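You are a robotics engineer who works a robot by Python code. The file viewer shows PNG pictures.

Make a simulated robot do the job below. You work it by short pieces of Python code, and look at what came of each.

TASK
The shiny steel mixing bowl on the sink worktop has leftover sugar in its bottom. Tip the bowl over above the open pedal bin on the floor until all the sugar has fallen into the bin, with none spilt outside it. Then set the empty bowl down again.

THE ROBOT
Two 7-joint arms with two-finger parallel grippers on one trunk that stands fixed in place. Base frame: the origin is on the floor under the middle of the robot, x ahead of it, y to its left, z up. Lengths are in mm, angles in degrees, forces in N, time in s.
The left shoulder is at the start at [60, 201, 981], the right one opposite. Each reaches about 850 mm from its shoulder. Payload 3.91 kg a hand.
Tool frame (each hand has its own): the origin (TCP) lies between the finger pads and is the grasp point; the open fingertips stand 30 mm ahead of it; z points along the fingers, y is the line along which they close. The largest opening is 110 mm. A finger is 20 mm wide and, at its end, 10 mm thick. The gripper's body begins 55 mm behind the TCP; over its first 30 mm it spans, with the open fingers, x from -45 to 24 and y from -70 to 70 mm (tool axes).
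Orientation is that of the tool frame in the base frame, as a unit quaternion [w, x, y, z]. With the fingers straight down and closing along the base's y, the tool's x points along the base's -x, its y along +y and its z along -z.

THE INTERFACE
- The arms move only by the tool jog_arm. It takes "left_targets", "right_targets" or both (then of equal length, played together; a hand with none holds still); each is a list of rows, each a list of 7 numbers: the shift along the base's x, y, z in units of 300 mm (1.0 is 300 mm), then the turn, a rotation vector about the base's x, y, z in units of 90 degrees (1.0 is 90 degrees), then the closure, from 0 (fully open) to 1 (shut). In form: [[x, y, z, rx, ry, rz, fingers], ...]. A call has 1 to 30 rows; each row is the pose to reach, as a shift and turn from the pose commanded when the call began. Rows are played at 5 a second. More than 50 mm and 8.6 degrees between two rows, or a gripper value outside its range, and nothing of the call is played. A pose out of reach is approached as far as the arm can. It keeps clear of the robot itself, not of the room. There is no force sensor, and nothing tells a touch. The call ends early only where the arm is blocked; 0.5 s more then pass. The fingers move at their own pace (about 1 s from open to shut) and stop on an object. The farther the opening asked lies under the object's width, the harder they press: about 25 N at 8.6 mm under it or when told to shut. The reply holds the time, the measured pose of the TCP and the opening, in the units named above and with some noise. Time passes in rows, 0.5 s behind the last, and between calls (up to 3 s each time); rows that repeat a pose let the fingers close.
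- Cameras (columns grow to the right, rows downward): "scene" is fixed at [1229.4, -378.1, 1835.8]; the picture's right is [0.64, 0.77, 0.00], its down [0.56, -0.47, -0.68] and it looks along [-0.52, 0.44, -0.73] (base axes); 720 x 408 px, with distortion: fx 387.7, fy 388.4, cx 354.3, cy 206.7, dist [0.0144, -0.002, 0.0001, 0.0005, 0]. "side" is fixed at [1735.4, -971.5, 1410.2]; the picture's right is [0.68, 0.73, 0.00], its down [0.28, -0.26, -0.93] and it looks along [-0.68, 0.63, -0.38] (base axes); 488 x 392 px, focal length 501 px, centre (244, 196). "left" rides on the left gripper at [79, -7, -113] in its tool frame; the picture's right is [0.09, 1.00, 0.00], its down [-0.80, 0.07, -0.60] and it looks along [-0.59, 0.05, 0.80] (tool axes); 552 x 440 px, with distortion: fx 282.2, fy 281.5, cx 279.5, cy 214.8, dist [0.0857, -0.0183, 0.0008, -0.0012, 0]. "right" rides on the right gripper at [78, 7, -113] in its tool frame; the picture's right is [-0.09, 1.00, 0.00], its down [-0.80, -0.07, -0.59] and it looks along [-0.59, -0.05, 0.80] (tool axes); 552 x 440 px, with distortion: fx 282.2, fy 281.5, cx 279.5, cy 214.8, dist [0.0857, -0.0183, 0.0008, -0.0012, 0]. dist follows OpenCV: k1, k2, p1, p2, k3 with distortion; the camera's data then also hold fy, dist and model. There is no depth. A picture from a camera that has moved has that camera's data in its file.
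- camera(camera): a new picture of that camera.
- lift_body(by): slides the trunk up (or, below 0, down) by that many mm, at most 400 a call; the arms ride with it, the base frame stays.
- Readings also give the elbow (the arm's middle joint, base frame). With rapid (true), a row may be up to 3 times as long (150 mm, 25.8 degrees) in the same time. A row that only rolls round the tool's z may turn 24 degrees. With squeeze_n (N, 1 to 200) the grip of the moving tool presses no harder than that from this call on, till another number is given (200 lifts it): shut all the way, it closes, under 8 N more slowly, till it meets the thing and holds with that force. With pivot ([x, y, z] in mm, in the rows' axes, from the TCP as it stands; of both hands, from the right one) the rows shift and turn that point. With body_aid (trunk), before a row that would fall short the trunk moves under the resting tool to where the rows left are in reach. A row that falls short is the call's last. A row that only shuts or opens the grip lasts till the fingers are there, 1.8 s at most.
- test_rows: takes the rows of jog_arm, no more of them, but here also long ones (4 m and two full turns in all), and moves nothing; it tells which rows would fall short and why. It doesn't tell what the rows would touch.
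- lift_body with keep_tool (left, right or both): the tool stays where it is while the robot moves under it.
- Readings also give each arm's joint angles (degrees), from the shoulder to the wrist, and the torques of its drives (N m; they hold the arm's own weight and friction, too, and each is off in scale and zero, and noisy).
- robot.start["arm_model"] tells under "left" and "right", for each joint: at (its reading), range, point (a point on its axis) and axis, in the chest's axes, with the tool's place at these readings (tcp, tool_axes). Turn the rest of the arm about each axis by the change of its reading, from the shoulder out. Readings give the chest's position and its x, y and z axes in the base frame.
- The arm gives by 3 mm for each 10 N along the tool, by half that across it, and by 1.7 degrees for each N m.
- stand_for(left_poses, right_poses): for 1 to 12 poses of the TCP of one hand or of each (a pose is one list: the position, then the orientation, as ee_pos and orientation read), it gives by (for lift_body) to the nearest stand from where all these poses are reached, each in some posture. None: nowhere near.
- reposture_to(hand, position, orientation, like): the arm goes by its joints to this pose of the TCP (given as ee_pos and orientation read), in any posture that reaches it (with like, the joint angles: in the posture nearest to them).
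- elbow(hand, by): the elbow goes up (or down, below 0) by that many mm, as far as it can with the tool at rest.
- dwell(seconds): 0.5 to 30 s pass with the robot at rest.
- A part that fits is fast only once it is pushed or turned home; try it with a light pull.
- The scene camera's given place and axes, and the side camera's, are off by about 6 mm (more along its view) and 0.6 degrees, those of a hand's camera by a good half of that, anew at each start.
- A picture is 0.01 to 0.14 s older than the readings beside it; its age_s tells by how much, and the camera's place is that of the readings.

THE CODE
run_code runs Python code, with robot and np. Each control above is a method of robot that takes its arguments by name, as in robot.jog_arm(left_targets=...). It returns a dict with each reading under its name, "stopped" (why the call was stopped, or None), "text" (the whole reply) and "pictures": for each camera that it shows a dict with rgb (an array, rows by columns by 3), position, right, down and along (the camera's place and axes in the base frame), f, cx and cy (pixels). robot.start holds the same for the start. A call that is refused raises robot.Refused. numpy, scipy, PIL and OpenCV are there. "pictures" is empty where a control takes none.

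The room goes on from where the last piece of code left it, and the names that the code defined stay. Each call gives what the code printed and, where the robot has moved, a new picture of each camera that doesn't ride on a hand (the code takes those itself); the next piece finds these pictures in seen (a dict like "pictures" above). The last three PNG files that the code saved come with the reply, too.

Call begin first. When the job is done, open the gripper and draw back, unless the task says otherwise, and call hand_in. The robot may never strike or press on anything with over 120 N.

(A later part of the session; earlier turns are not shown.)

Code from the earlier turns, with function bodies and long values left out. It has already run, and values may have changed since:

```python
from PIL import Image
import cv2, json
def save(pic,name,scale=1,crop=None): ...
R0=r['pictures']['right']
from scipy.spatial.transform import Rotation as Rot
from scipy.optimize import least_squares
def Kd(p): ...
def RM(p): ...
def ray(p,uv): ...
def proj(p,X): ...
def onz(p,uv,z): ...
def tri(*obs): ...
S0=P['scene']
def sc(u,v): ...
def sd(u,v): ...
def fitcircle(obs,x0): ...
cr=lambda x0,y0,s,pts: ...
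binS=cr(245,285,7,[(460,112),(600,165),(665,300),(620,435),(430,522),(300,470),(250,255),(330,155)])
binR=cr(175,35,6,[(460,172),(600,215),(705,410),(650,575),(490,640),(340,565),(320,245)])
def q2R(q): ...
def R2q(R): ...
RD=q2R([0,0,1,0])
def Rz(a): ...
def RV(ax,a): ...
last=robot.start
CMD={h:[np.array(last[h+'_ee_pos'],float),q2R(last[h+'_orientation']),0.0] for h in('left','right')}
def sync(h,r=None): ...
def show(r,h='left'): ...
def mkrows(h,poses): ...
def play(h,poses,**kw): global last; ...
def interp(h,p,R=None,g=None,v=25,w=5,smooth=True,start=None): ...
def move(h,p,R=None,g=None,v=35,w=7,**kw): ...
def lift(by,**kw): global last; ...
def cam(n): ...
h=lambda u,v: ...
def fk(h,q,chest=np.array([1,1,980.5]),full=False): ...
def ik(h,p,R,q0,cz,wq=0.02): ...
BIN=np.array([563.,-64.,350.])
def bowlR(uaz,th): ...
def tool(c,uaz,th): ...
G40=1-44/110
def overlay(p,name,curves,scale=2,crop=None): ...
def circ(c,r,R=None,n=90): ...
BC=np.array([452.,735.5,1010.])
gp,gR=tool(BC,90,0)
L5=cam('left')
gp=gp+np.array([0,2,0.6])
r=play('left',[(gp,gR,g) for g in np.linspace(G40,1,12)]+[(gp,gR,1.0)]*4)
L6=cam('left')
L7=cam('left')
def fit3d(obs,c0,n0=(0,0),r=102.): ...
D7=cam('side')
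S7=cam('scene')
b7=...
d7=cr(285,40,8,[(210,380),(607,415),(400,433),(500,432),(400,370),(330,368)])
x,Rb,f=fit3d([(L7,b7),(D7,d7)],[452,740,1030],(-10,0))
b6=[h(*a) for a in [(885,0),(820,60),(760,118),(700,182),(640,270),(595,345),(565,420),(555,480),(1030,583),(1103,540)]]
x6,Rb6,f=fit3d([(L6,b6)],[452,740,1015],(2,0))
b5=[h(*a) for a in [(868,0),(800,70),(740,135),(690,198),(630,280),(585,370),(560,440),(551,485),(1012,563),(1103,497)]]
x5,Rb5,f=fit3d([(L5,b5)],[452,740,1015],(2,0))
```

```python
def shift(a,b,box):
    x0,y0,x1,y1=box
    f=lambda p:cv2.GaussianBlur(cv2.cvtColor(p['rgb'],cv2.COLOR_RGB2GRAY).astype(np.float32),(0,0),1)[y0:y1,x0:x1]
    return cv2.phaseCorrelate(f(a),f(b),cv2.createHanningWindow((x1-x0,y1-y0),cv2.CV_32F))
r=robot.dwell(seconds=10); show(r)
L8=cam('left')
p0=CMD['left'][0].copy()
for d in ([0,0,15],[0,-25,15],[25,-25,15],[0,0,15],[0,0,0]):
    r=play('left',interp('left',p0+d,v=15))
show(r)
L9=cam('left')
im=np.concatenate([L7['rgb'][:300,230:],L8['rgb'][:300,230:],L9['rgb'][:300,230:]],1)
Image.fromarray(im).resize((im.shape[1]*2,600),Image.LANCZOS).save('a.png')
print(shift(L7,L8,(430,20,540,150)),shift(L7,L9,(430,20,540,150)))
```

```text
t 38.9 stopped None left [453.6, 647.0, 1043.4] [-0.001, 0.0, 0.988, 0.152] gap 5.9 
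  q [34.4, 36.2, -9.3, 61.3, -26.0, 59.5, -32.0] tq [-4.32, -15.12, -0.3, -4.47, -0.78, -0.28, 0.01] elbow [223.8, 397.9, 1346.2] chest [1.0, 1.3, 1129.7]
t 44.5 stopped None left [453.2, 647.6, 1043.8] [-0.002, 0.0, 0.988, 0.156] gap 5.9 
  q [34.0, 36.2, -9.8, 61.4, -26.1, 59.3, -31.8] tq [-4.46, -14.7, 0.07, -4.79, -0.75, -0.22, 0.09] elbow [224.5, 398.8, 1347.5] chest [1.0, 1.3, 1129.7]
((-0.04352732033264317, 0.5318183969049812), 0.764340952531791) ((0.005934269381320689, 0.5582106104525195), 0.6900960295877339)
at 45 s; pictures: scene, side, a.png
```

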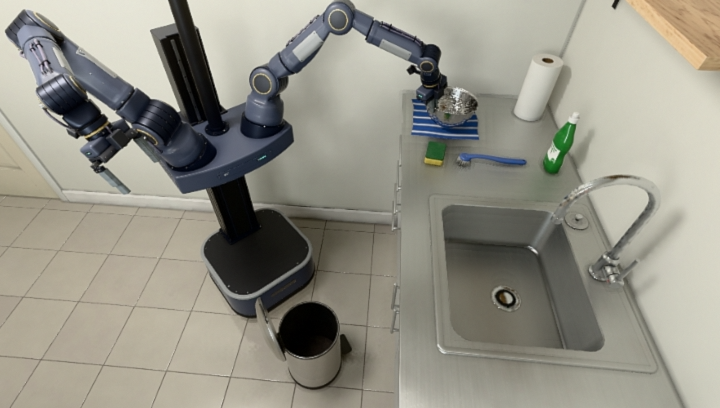

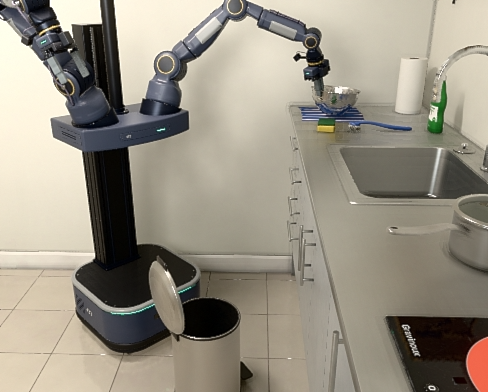

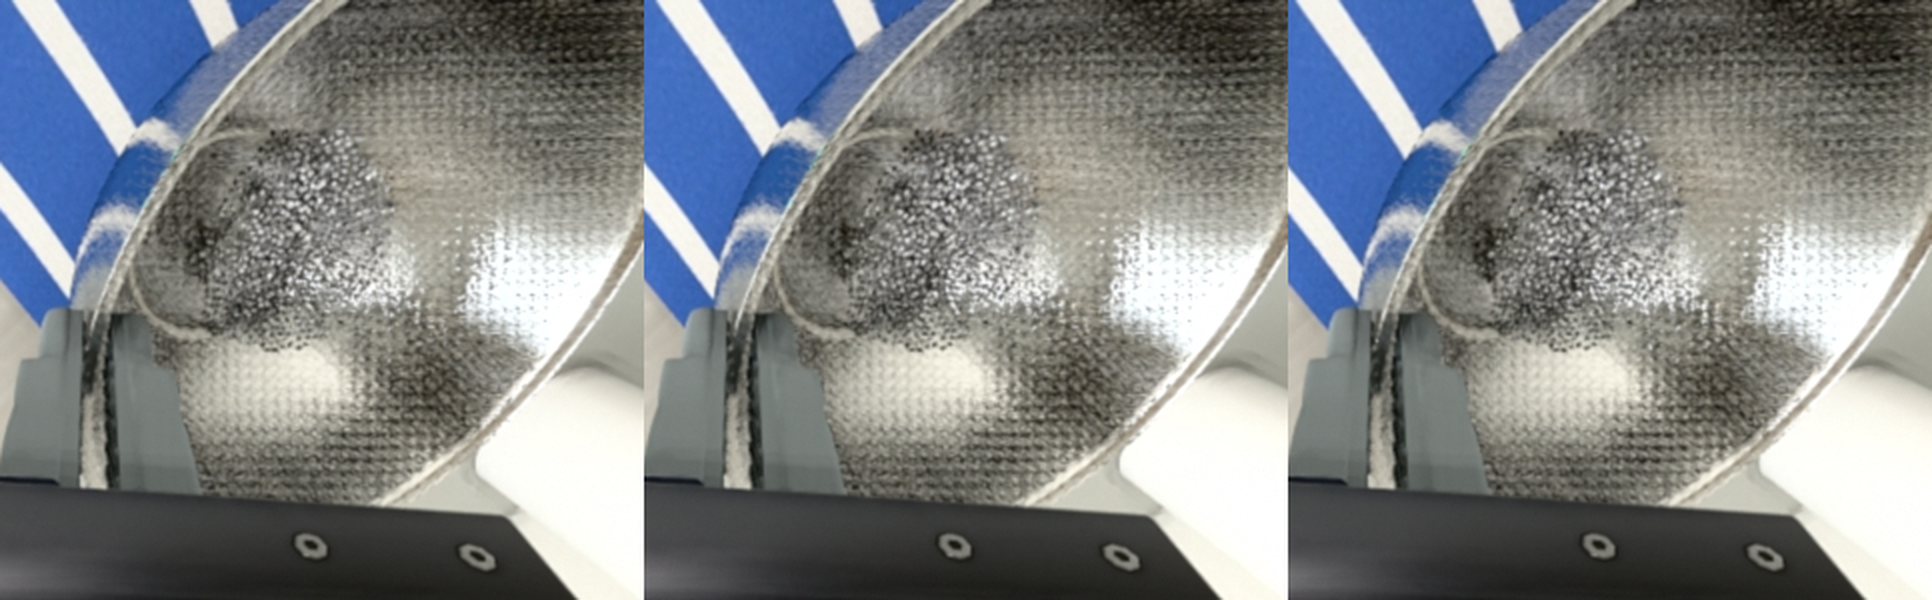

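```python
Tp,TR=np.array([453.6,647.0,1043.4]),gR
Bp=np.array([455.,745.,1026.]); BR=bowlR(90,6)
TB_R=BR.inv()*TR; TB_p=BR.inv().apply(Tp-Bp); print(TB_p,TB_R.apply([0,0,1])*100)
BS=[Bp.copy(),90.,6.]
def bpath(c,uaz,th,v=20,w=3,start=None):
    c0,u0,t0=start or BS; c=np.array(c,float)
    n=max(1,int(np.ceil(1.5*max(np.linalg.norm(c-c0)/v,abs(uaz-u0)/w,abs(th-t0)/w))))
    out=[]
    for i in range(n):
        s=(i+1)/n; s=3*s*s-2*s**3
        out.append((*tool(c0+(c-c0)*s,u0+(uaz-u0)*s,t0+(th-t0)*s),1.0))
    return out
def bmove(c,uaz,th,v=20,w=3):
    global BS
    r=play('left',bpath(c,uaz,th,v,w)); BS=[np.array(c,float),uaz,th]; show(r); return r
bmove([455,735,1085],90,2,v=12,w=1)
pp=bpath([460,170,1085],90,2,v=30)
print(len(pp),robot.test_rows(left_targets=mkrows('left',pp[:30]))['text'])
La=cam('left'); save(La,'a.png',1.5)
```

```text
[-99.3   1.4   7.1] [ 40.7   0.  -91.4]
t 46.6 stopped None left [454.7, 634.1, 1093.6] [0.001, -0.002, 0.981, 0.192] gap 5.9 
  q [28.8, 31.0, -11.8, 63.6, -30.1, 61.3, -28.6] tq [-3.65, -13.68, 0.12, -5.05, -0.81, -0.26, 0.07] elbow [212.4, 381.2, 1373.7] chest [1.0, 1.2, 1129.7]
29 every row is in reach
at 47 s; pictures: scene, side, a.png
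```

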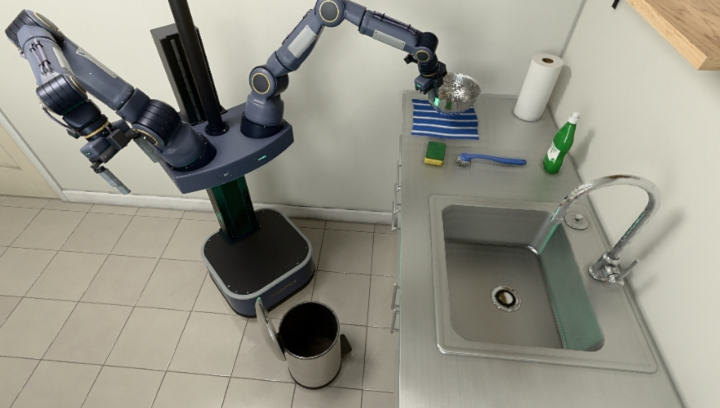

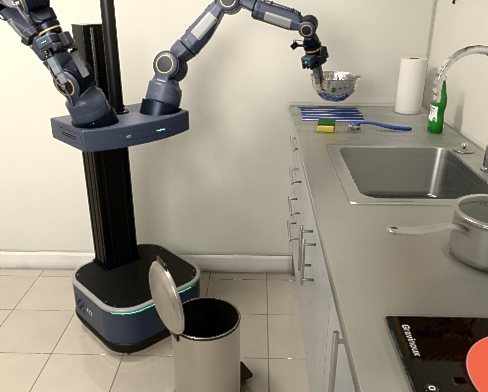

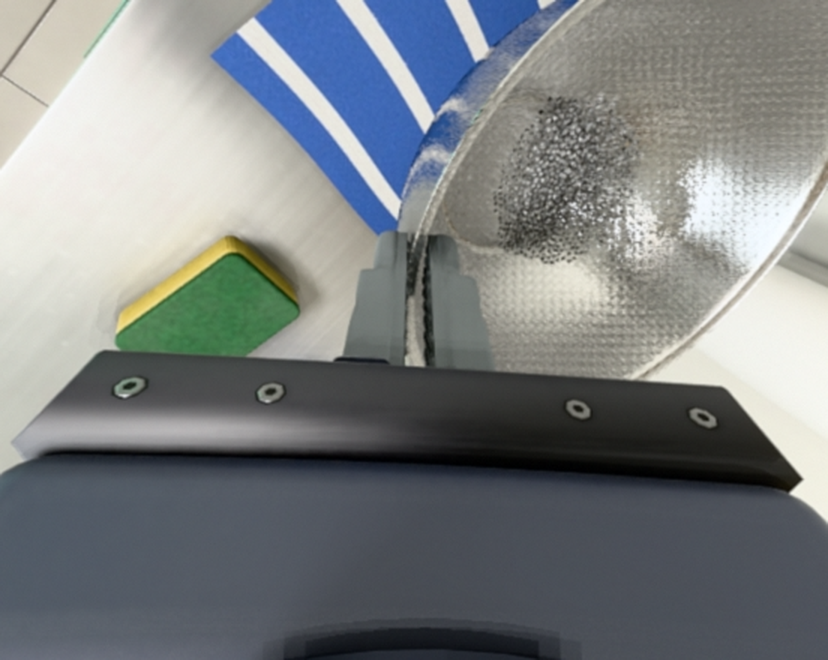

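```python
bmove([480,170,1085],90,2,v=30)
Lb=cam('left'); save(Lb,'a.png',1.5)
```

```text
t 53.5 stopped None left [479.6, 70.9, 1095.2] [0.001, -0.002, 0.981, 0.192] gap 5.9 
  q [-29.8, 42.2, 1.4, 82.0, -36.5, 82.6, 44.8] tq [-4.14, -11.82, 0.72, -3.4, -0.92, 0.29, 0.0] elbow [258.5, 179.5, 1401.5] chest [1.7, -0.8, 1129.3]
at 54 s; pictures: scene, side, a.png
```

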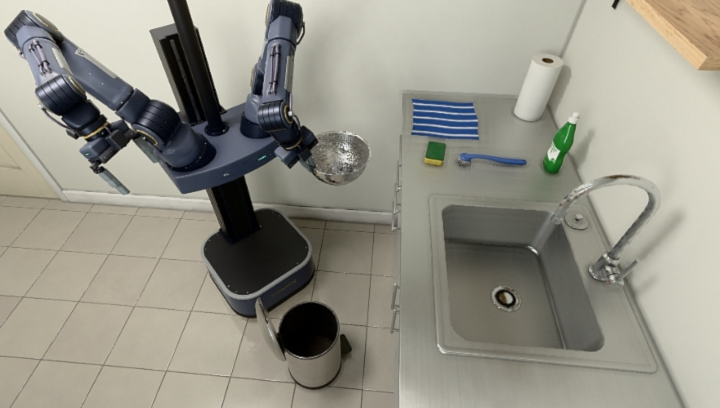

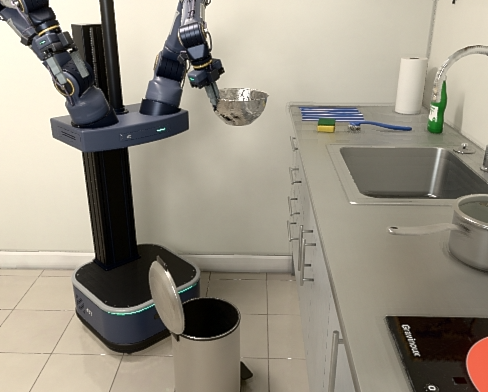

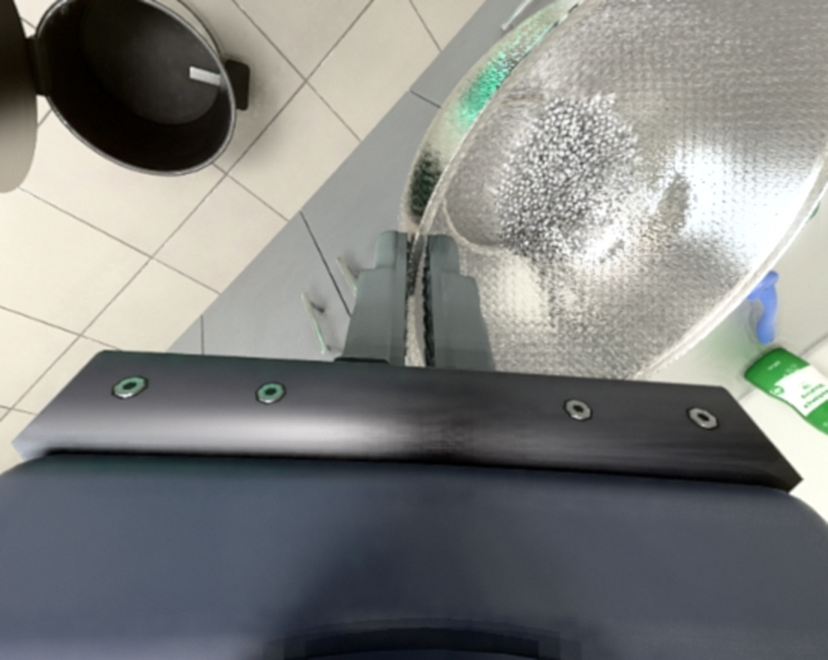

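```python
def pourc(th):
    y=np.interp(th,[0,30,50,70,85,100,115,130,150,160],[110,30,-25,-42,-45,-42,-30,-10,12,18])
    z=np.interp(th,[0,30,50,70,85,160],[640,600,540,490,478,478])
    x=np.interp(th,[0,30,50],[520,555,563])
    return np.array([x,y,z])
for cz in (580,640,700):
    q=np.array(last['left_joint angles']); print(cz)
    for th in (2,30,50,70,90,110,130,150):
        q,e=ik('left',*tool(pourc(th),90,th),q,cz)
        print('   ',th,q,round(e,1),fk('left',q,np.array([1,1,cz]),True)[2][[3,5]].ravel(),'lip',pourc(th)+bowlR(90,th).apply([100,0,0]))
```

```text
580
    2 [-37.5  52.7  -2.   47.9 -32.4 104.6  34.7] 0.0 [272.7 117.7 829.3 520.8 -71.1 837.9] lip [522.3 204.6 633.8]
    30 [-30.2  54.2   6.6  38.9 -16.8  95.1  34.1] 0.0 [296.3 139.4 813.9 553.5 -31.1 859.6] lip [555.  116.6 550. ]
    50 [-21.3  51.2  13.9  52.4  -5.7  74.3  31.3] 0.0 [304.9 183.6 812.5 561.5   6.4 804.9] lip [563.   39.3 463.4]
    70 [-4.9 49.2 24.9 68.5  6.9 55.9 16.9] 0.0 [314.4 256.1 795.9 561.5  78.1 728.2] lip [563.   -7.8 396. ]
    90 [13.8 53.3 39.5 76.5 19.1 49.9 -1.6] 0.0 [322.8 331.1 748.3 561.5 150.3 660.7] lip [563. -44. 378.]
    110 [ 29.3  63.5  51.1  79.   27.7  53.2 -17.7] 0.0 [323.4 392.  672.  561.5 211.1 583.2] lip [563.  -68.2 384. ]
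    130 [ 39.2  76.4  56.9  76.   32.9  64.2 -28.4] 0.0 [314.4 423.5 584.3 561.5 256.3 493.1] lip [563.  -74.3 401.4]
    150 [ 42.8  89.8  59.4  68.6  37.6  78.6 -34. ] 0.0 [307.8 417.5 503.2 561.5 267.4 401.1] lip [563.  -74.6 428. ]
640
    2 [-35.1  53.4  -0.2  57.2 -33.2  95.6  39.5] 0.0 [281.3 123.5 883.6 520.8 -71.1 837.9] lip [522.3 204.6 633.8]
    30 [-27.   53.7   8.8  50.5 -18.9  84.4  36. ] 0.0 [302.2 153.5 871.  553.5 -31.1 859.6] lip [555.  116.6 550. ]
    50 [-17.4  53.3  16.8  60.1  -8.9  65.3  30.9] 0.0 [318.2 194.2 858.2 561.5   6.4 804.9] lip [563.   39.3 463.4]
    70 [ 0.2 54.5 29.6 72.6  1.6 49.  15.5] 0.0 [334.7 269.2 825.  561.5  78.1 728.2] lip [563.   -7.8 396. ]
    90 [19.1 61.6 45.  78.2 10.4 45.1 -2.4] 0.0 [340.6 347.7 758.5 561.5 150.3 660.7] lip [563. -44. 378.]
    110 [ 33.4  73.5  55.7  78.1  16.9  51.  -17.5] 0.0 [330.3 401.8 669.8 561.5 211.1 583.2] lip [563.  -68.2 384. ]
    130 [ 41.7  86.4  60.1  72.1  22.5  65.  -27.9] 0.0 [311.6 419.5 584.  561.5 256.3 493.1] lip [563.  -74.3 401.4]
    150 [ 43.3  98.5  61.1  61.1  29.7  82.7 -33.4] 0.0 [303.1 399.6 515.3 561.5 267.4 401.1] lip [563.  -74.6 428. ]
700
    2 [-33.   56.    0.5  63.5 -34.3  87.5  43.4] 0.0 [294.4 122.4 930.6 520.8 -71.1 837.9] lip [522.3 204.6 633.8]
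    30 [-24.   55.6  10.5  58.1 -21.4  75.3  37.6] 0.0 [314.3 160.1 919.  553.5 -31.1 859.6] lip [555.  116.6 550. ]
    50 [-13.7  57.1  19.4  65.  -12.7  57.6  30.8] 0.0 [335.4 201.  896.1 561.5   6.4 804.9] lip [563.   39.3 463.4]
    70 [ 4.7 61.1 33.3 74.6 -4.8 43.4 14.9] 0.0 [354.6 279.6 846.  561.5  78.1 728.2] lip [563.   -7.8 396. ]
    90 [23.1 70.5 48.5 77.9  1.6 42.1 -2.9] 0.0 [352.6 357.5 764.3 561.5 150.3 660.7] lip [563. -44. 378.]
    110 [ 36.1  83.   58.   75.2   7.7  51.1 -18.1] 0.0 [330.7 401.3 672.1 561.5 211.1 583.2] lip [563.  -68.2 384. ]
    130 [ 42.6  94.9  61.1  65.9  15.3  68.3 -28.9] 0.0 [307.7 405.8 595.9 561.5 256.3 493.1] lip [563.  -74.3 401.4]
    150 [ 41.7 105.8  60.8  50.5  25.5  89.4 -34. ] 0.0 [302.9 372.8 540.2 561.5 267.4 401.1] lip [563.  -74.6 428. ]
at 54 s; pictures: none, as the robot has not moved
```

```python
def lift2(by):
    global last
    z0=last['chest position'][2]
    r=robot.lift_body(by=by); last=r
    for hh in CMD: CMD[hh][0]=CMD[hh][0]+[0,0,by]
    BS[0]=BS[0]+[0,0,by]
    show(r); print(r['trunk travel left (down, up)'],CMD['left'][0],CMD['right'][0],r['right_ee_pos']); return r
lift2(-250); lift2(-220)
Lc=cam('left'); Rc=cam('right')
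overlay(Lc,'a.png',[circ(BIN,123)],2); overlay(Rc,'b.png',[circ(BIN,123)],2)
```

```text
t 57.1 stopped None left [478.3, 72.0, 845.7] [-0.001, 0.001, 0.981, 0.192] gap 5.9 
  q [-29.0, 42.2, 2.6, 81.7, -37.0, 83.3, 44.9] tq [-4.55, -11.35, 1.2, -3.48, -0.91, 0.31, 0.05] elbow [253.7, 186.9, 1152.7] chest [1.5, 0.2, 880.1]
[-325.0, 265.0] [478.6  71.  845.5] [ 330. -330.  950.] [328.4, -332.8, 950.8]
t 60.4 stopped None left [478.0, 72.4, 626.6] [-0.001, 0.001, 0.981, 0.193] gap 5.9 
  q [-28.9, 42.3, 2.6, 81.7, -37.0, 83.2, 44.9] tq [-4.53, -11.27, 0.97, -3.22, -0.96, 0.31, 0.09] elbow [259.7, 183.0, 933.0] chest [1.2, -0.4, 662.1]
[-105.0, 485.0] [478.6  71.  625.5] [ 330. -330.  730.] [329.3, -332.6, 730.5]
at 60 s; pictures: scene, side, a.png, b.png
```

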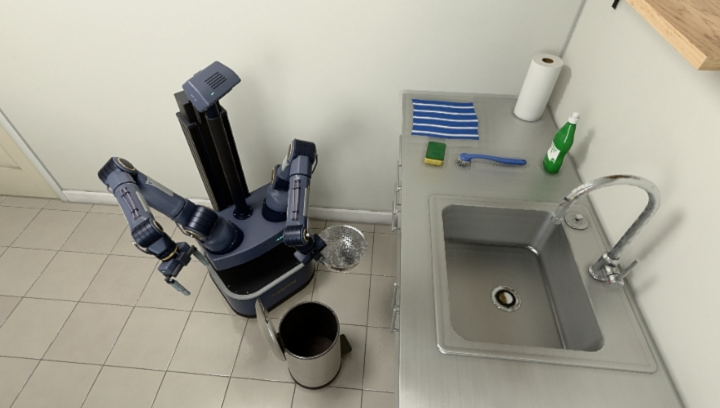

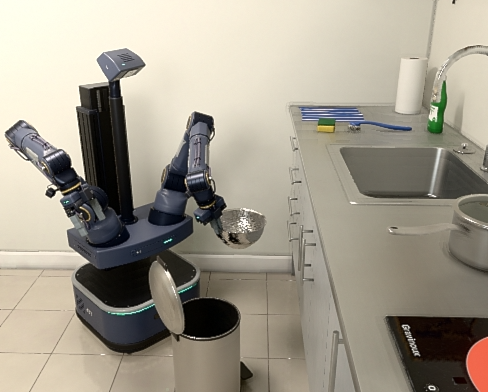

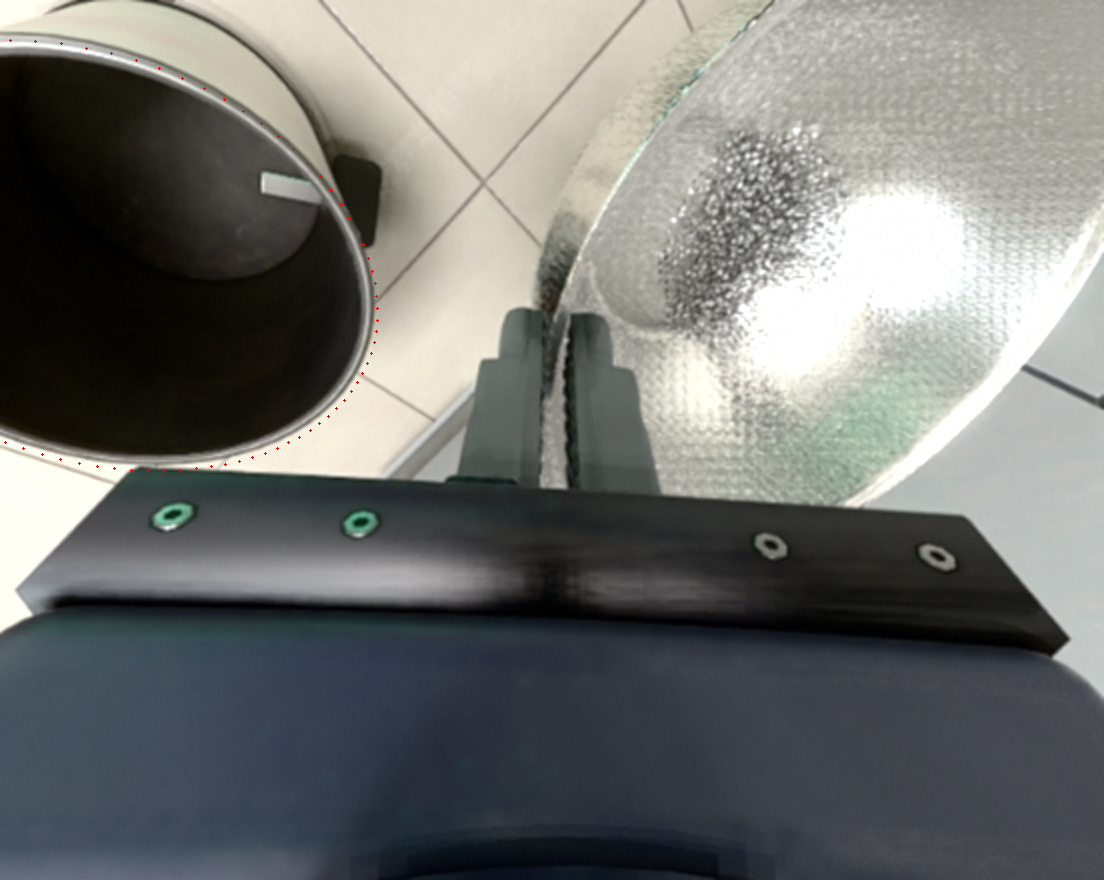

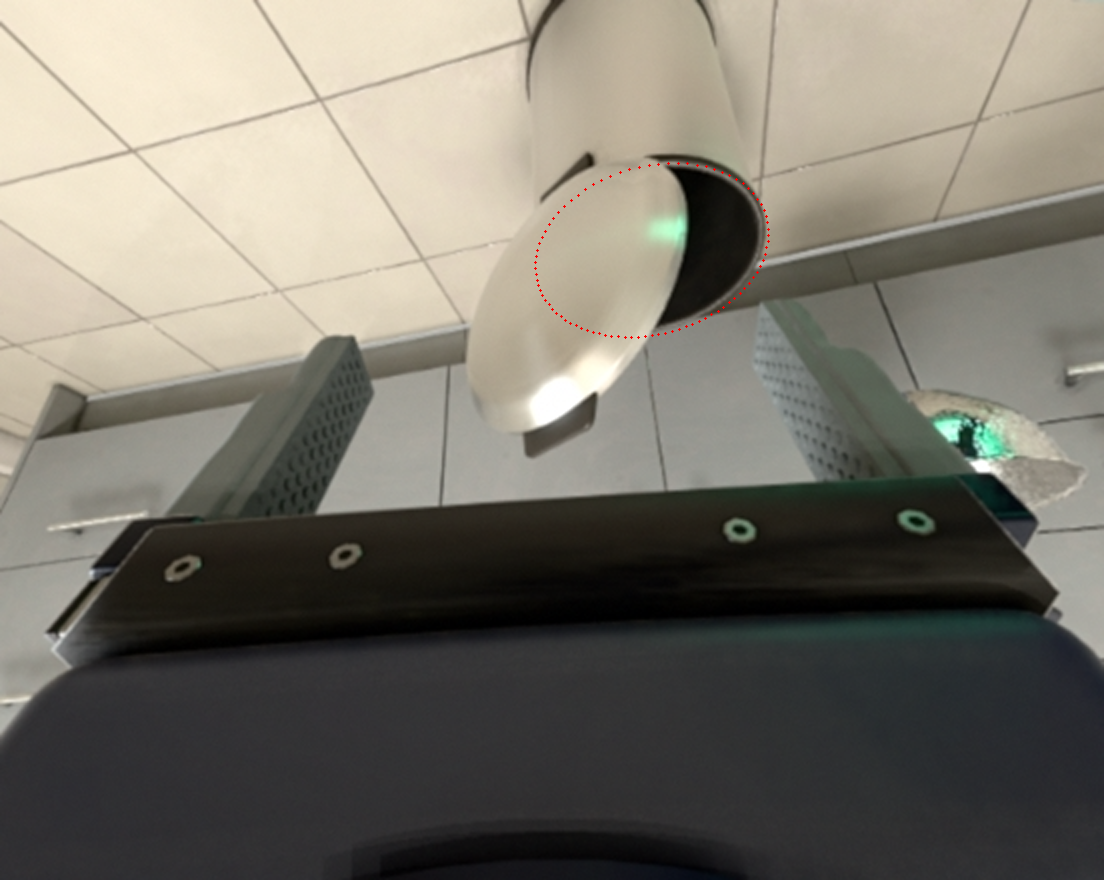

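```python
binC=[h(*a) for a in [(20,34),(130,56),(230,100),(310,168),(358,240),(373,305),(358,370),(300,425),(220,456),(120,460),(10,438)]]
binRc=[h(*a) for a in [(680,156),(740,176),(766,225),(745,282),(700,315),(665,328)]]
binLb=[(u/1.5,v/1.5) for u,v in [(190,10),(228,70),(236,120),(215,160),(165,175),(100,152),(55,110)]]
x,f=fitcircle([(Lc,binC),(Rc,binRc),(Lb,binLb),(R0,binR),(S0,binS)],[560,-64,348,122]);print(x,f)
RR=Rz(20)*RV([0,1,0],-32)*RD
tp=np.array([330,-200,680.])
print(robot.test_rows(right_targets=mkrows('right',interp('right',tp,RR)))['text'])
```

```text
[562.1 -65.5 342.9 123.3] [-0.6  0.9  0.2  1.1  0.7  0.3 -0.1  1.6  1.   0.9 -0.7  0.   0.1  0.3
 -0.6 -0.2 -0.3 -5.2  0.1  0.7 -0.1 -1.  -0.6 -1.3  0.7  0.4 -0.3 -1.1
 -0.7  0.8  1.5 -0.8 -1.  -1.7 -1.7  0.1  1.5  0.7 -0.1]
every row is in reach
at 60 s; pictures: scene, side
```

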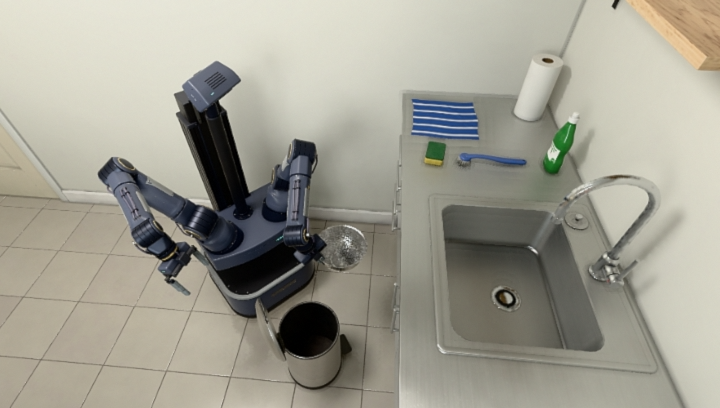

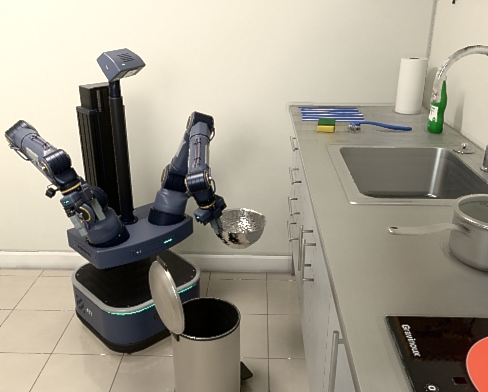

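```python
BIN=np.array([562.,-65.5,343.])
move('right',tp,RR)
UA=100; U=np.array([np.cos(np.radians(UA)),np.sin(np.radians(UA)),0])
def pourc(th):
    s=np.interp(th,[0,20,40,55,70,85,100,115,130,150,160],[200,130,60,35,22,18,20,33,53,75,82])
    z=np.interp(th,[0,20,40,55,70,85,160],[620,600,555,505,478,470,470])
    return np.array([BIN[0],BIN[1],z])+U*s
pp=[(*tool(pourc(t),UA,t),1.0) for t in range(5,155,5)]
print(robot.test_rows(left_targets=mkrows('left',pp))['text'])
bmove(pourc(10),UA,10,v=15,w=2)
bmove(pourc(40),UA,40,v=15,w=2.5)
def look(n=''):
    global Lx,Rx
    Lx=cam('left'); Rx=cam('right')
    save(Lx,'a.png',2,(0,0,552,320)); save(Rx,'b.png',2.5,(120,0,480,270))
    s=cam('scene'); d=cam('side')
    a=Image.fromarray(s['rgb']).crop((240,240,390,400)).resize((750,800),Image.LANCZOS)
    b=Image.fromarray(d['rgb']).crop((135,190,325,392)).resize((752,800),Image.LANCZOS)
    im=Image.new('RGB',(1502,800)); im.paste(a,(0,0)); im.paste(b,(750,0)); im.save('c.png')
look()
```

```text
t 62.5 stopped None right [329.2, -202.0, 680.4] [0.272, -0.168, 0.946, 0.05] gap 109.9 
  q [-19.9, -20.8, -7.1, 133.3, -23.6, 41.3, 1.3] tq [-0.02, 1.2, 1.8, -7.0, -0.03, -0.64, 0.06] elbow [-52.0, -348.9, 941.9] chest [1.2, -0.2, 662.0]
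every row is in reach
t 64.9 stopped None left [549.7, 3.2, 634.3] [-0.011, -0.086, 0.989, 0.123] gap 5.9 
  q [-29.0, 57.0, 3.3, 53.1, -29.9, 91.5, 46.7] tq [-5.46, -14.11, 0.89, -4.0, -0.47, 0.33, -0.01] elbow [311.5, 133.9, 880.6] chest [1.3, -0.3, 662.0]
t 68.7 stopped None left [564.1, -76.8, 623.9] [0.01, -0.085, 0.987, -0.138] gap 5.6 
  q [-21.8, 54.5, 13.2, 59.4, -17.2, 67.7, 45.8] tq [-5.27, -13.95, 2.1, -3.75, 0.15, -0.26, 0.04] elbow [313.9, 173.4, 882.2] chest [1.3, -0.3, 662.0]
at 69 s; pictures: scene, side, a.png, b.png, c.png
```

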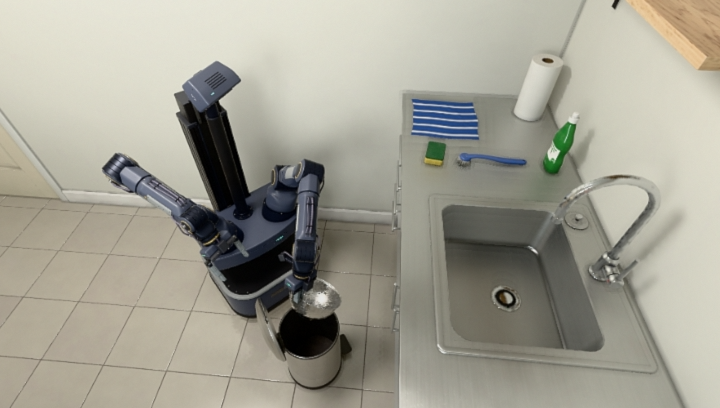

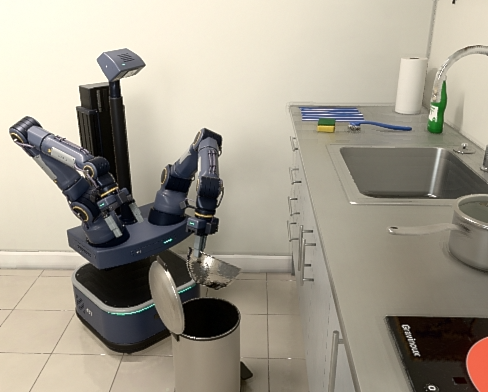

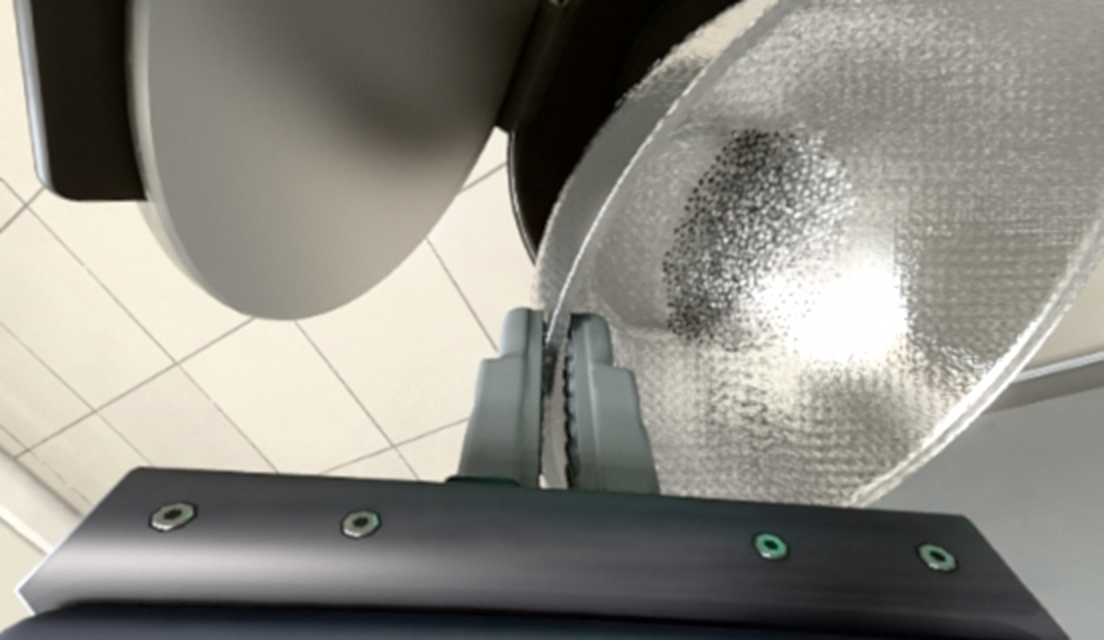

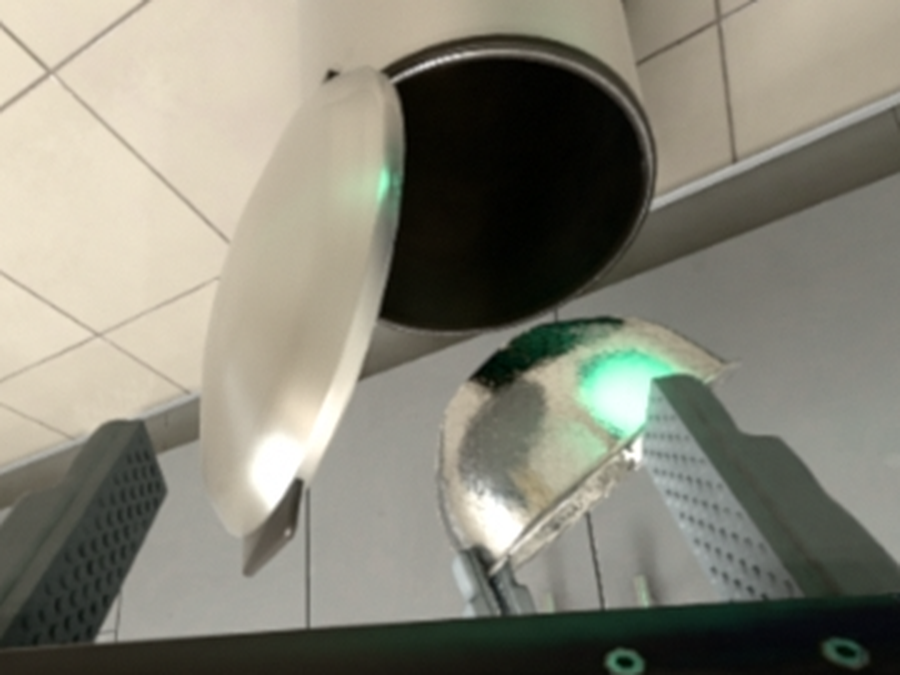

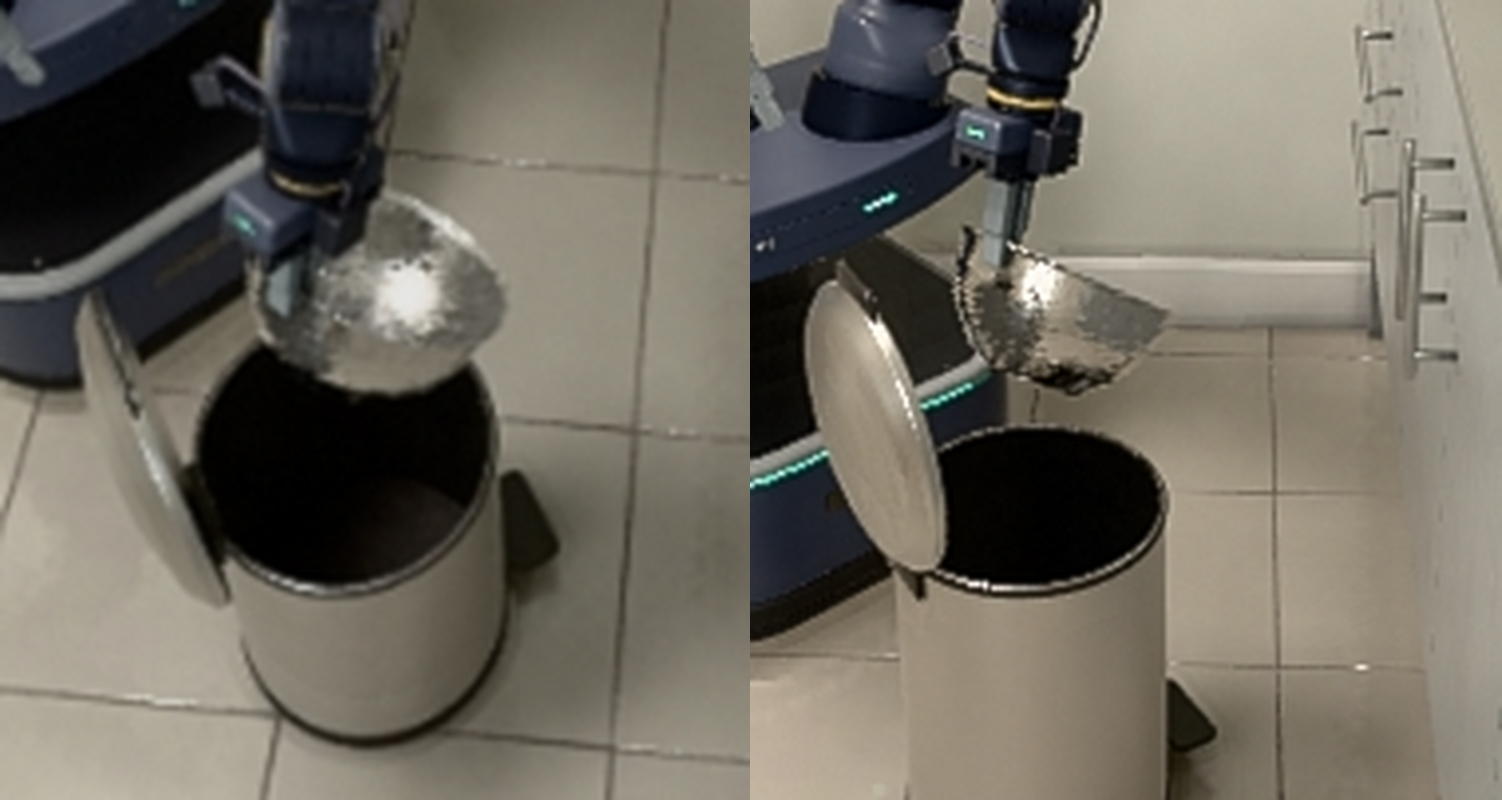

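```python
def pourc(th):
    s=np.interp(th,[0,20,40,45,55,70,85,100,115,130,150,160],[200,130,60,28,20,12,10,12,25,45,68,75])
    z=np.interp(th,[0,20,40,45,55,70,85,100,130,160],[620,600,555,500,478,468,466,466,460,460])
    return np.array([BIN[0],BIN[1],z])+U*s
def pour(th1,rate=1.0):
    global BS
    th0=BS[2]; n=int(np.ceil(abs(th1-th0)/rate))
    ths=np.linspace(th0,th1,n+1)[1:]
    r=play('left',[(*tool(pourc(t),UA,t),1.0) for t in ths]); BS=[pourc(th1),UA,th1]; show(r); return r
bmove(pourc(45),UA,45,v=8,w=1)
pour(55,1.0)
Ly=cam('left')
pour(70,1.0)
look()
im=np.concatenate([Ly['rgb'][:300,230:],Lx['rgb'][:300,230:]],1)
Image.fromarray(im).resize((im.shape[1]*2,600),Image.LANCZOS).save('a.png')
```

```text
t 71.5 stopped None left [567.5, -101.0, 575.3] [0.015, -0.084, 0.98, -0.177] gap 5.6 
  q [-20.2, 58.6, 14.2, 62.8, -16.1, 57.1, 45.1] tq [-5.79, -14.8, 2.31, -4.17, 0.25, -0.32, 0.07] elbow [331.8, 168.4, 861.9] chest [1.4, -0.3, 662.0]
t 74.6 stopped None left [566.9, -94.8, 563.3] [0.021, -0.083, 0.96, -0.266] gap 5.6 
  q [-12.3, 57.1, 19.6, 70.5, -11.9, 45.8, 38.7] tq [-5.76, -14.34, 3.1, -3.49, 0.48, -0.35, 0.04] elbow [338.2, 206.5, 854.8] chest [1.4, -0.3, 662.0]
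t 78.0 stopped None left [565.2, -80.0, 564.5] [0.034, -0.083, 0.917, -0.388] gap 5.6 
  q [1.8, 56.6, 31.2, 79.8, -5.5, 33.9, 26.4] tq [-5.26, -13.98, 4.79, -2.75, 0.75, -0.33, 0.04] elbow [340.9, 275.1, 831.7] chest [1.4, -0.1, 662.0]
at 78 s; pictures: scene, side, b.png, c.png, a.png
```

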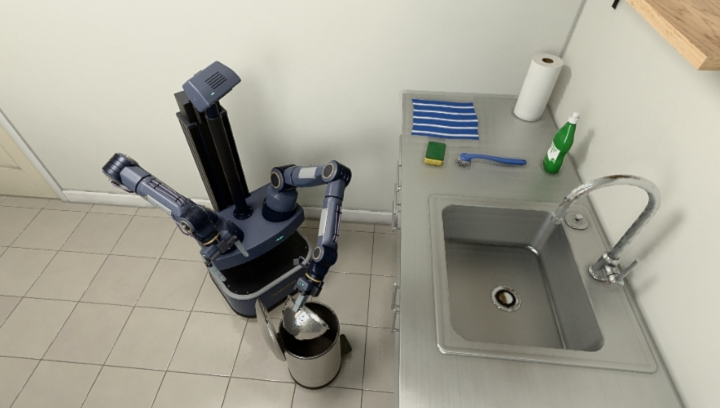

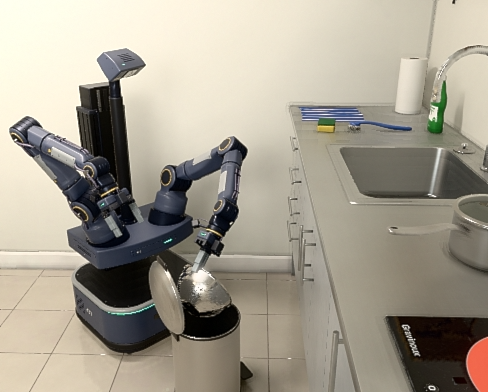

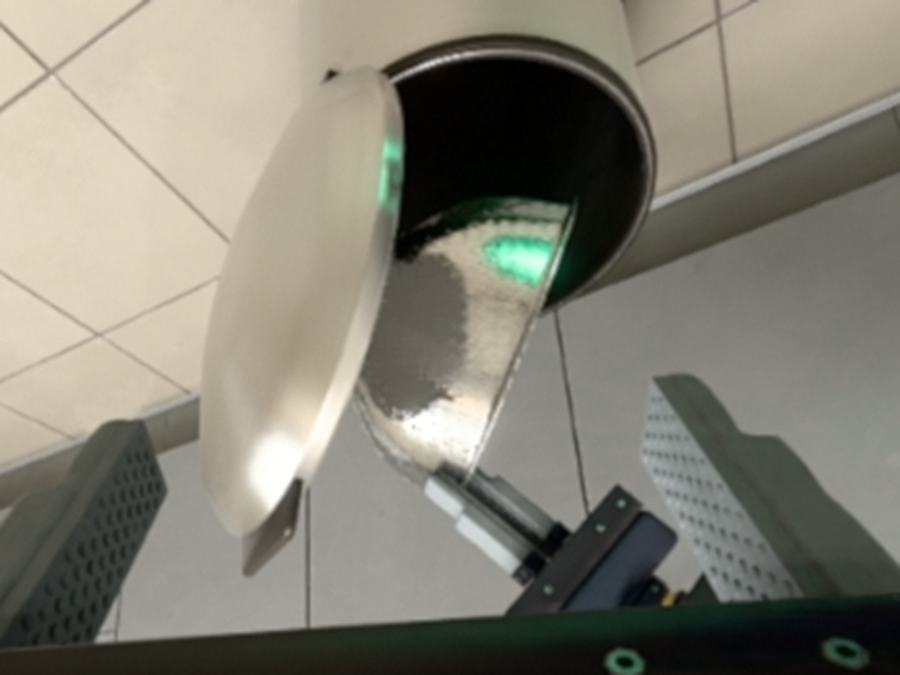

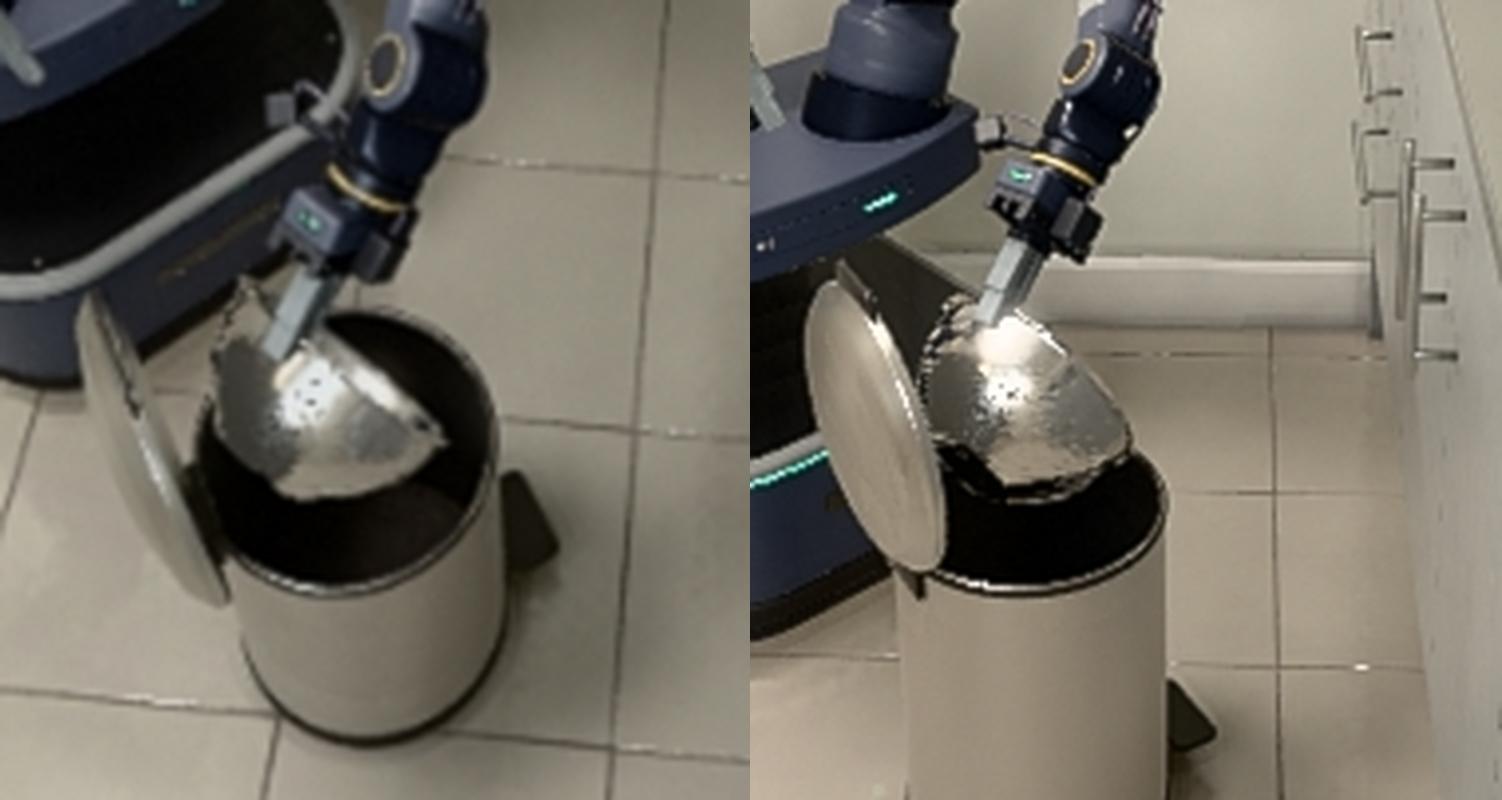

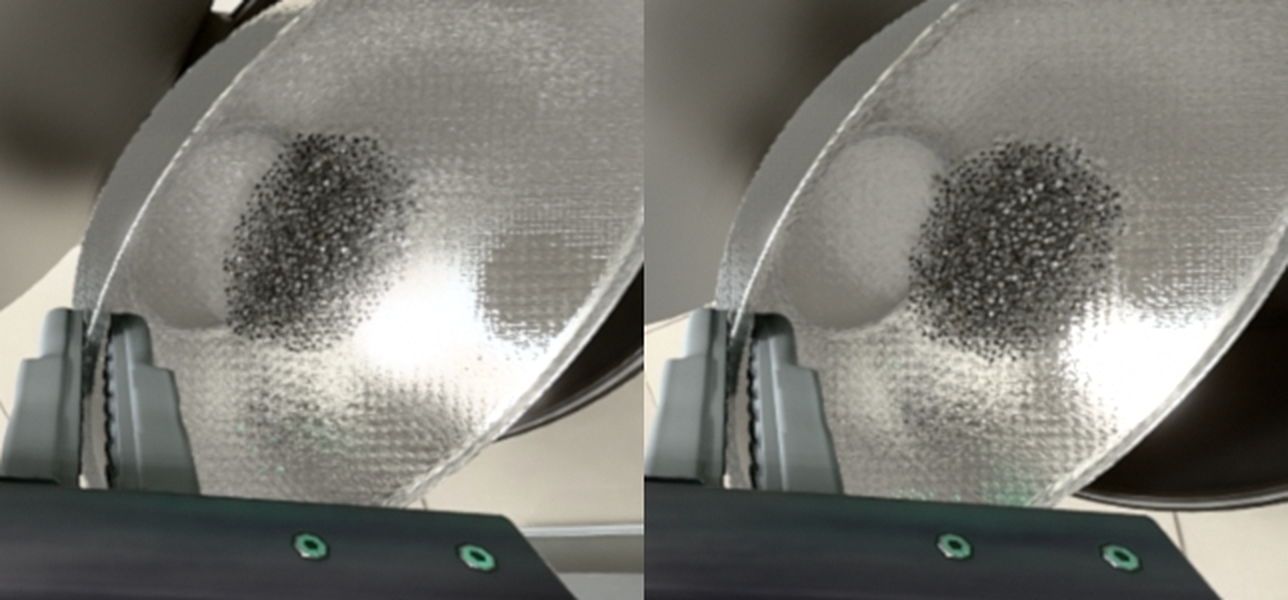

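```python
def pourc(th):
    s=np.interp(th,[0,20,40,45,55,70,85,100,115,130,150,160],[200,130,60,28,20,12,12,14,27,47,70,77])
    z=np.interp(th,[0,20,40,45,55,70,85,100,115,130,160],[620,600,555,500,478,468,450,447,442,438,438])
    return np.array([BIN[0],BIN[1],z])+U*s
pour(86,0.8)
Ly=cam('left')
pour(100,0.6)
look()
def two(a,b,name='a.png'):
    im=np.concatenate([a['rgb'][:300,200:],b['rgb'][:300,200:]],1)
    Image.fromarray(im).resize((im.shape[1]*2,600),Image.LANCZOS).save(name)
two(Ly,Lx)
```

```text
t 82.4 stopped None left [559.2, -53.2, 549.2] [0.044, -0.076, 0.856, -0.51] gap 5.6 
  q [21.1, 65.1, 47.7, 86.5, -3.0, 26.8, 10.1] tq [-5.51, -13.02, 6.33, -1.0, 0.92, -0.24, 0.0] elbow [346.1, 351.9, 758.9] chest [2.4, 0.2, 662.4]
t 87.8 stopped None left [553.4, -25.6, 542.6] [0.056, -0.069, 0.785, -0.613] gap 5.6 
  q [35.1, 76.8, 59.6, 88.9, -2.1, 27.7, -3.7] tq [-5.64, -13.07, 6.37, 0.41, 1.03, 0.07, 0.12] elbow [327.2, 404.4, 668.9] chest [2.3, 0.3, 662.4]
at 89 s; pictures: scene, side, b.png, c.png, a.png
```

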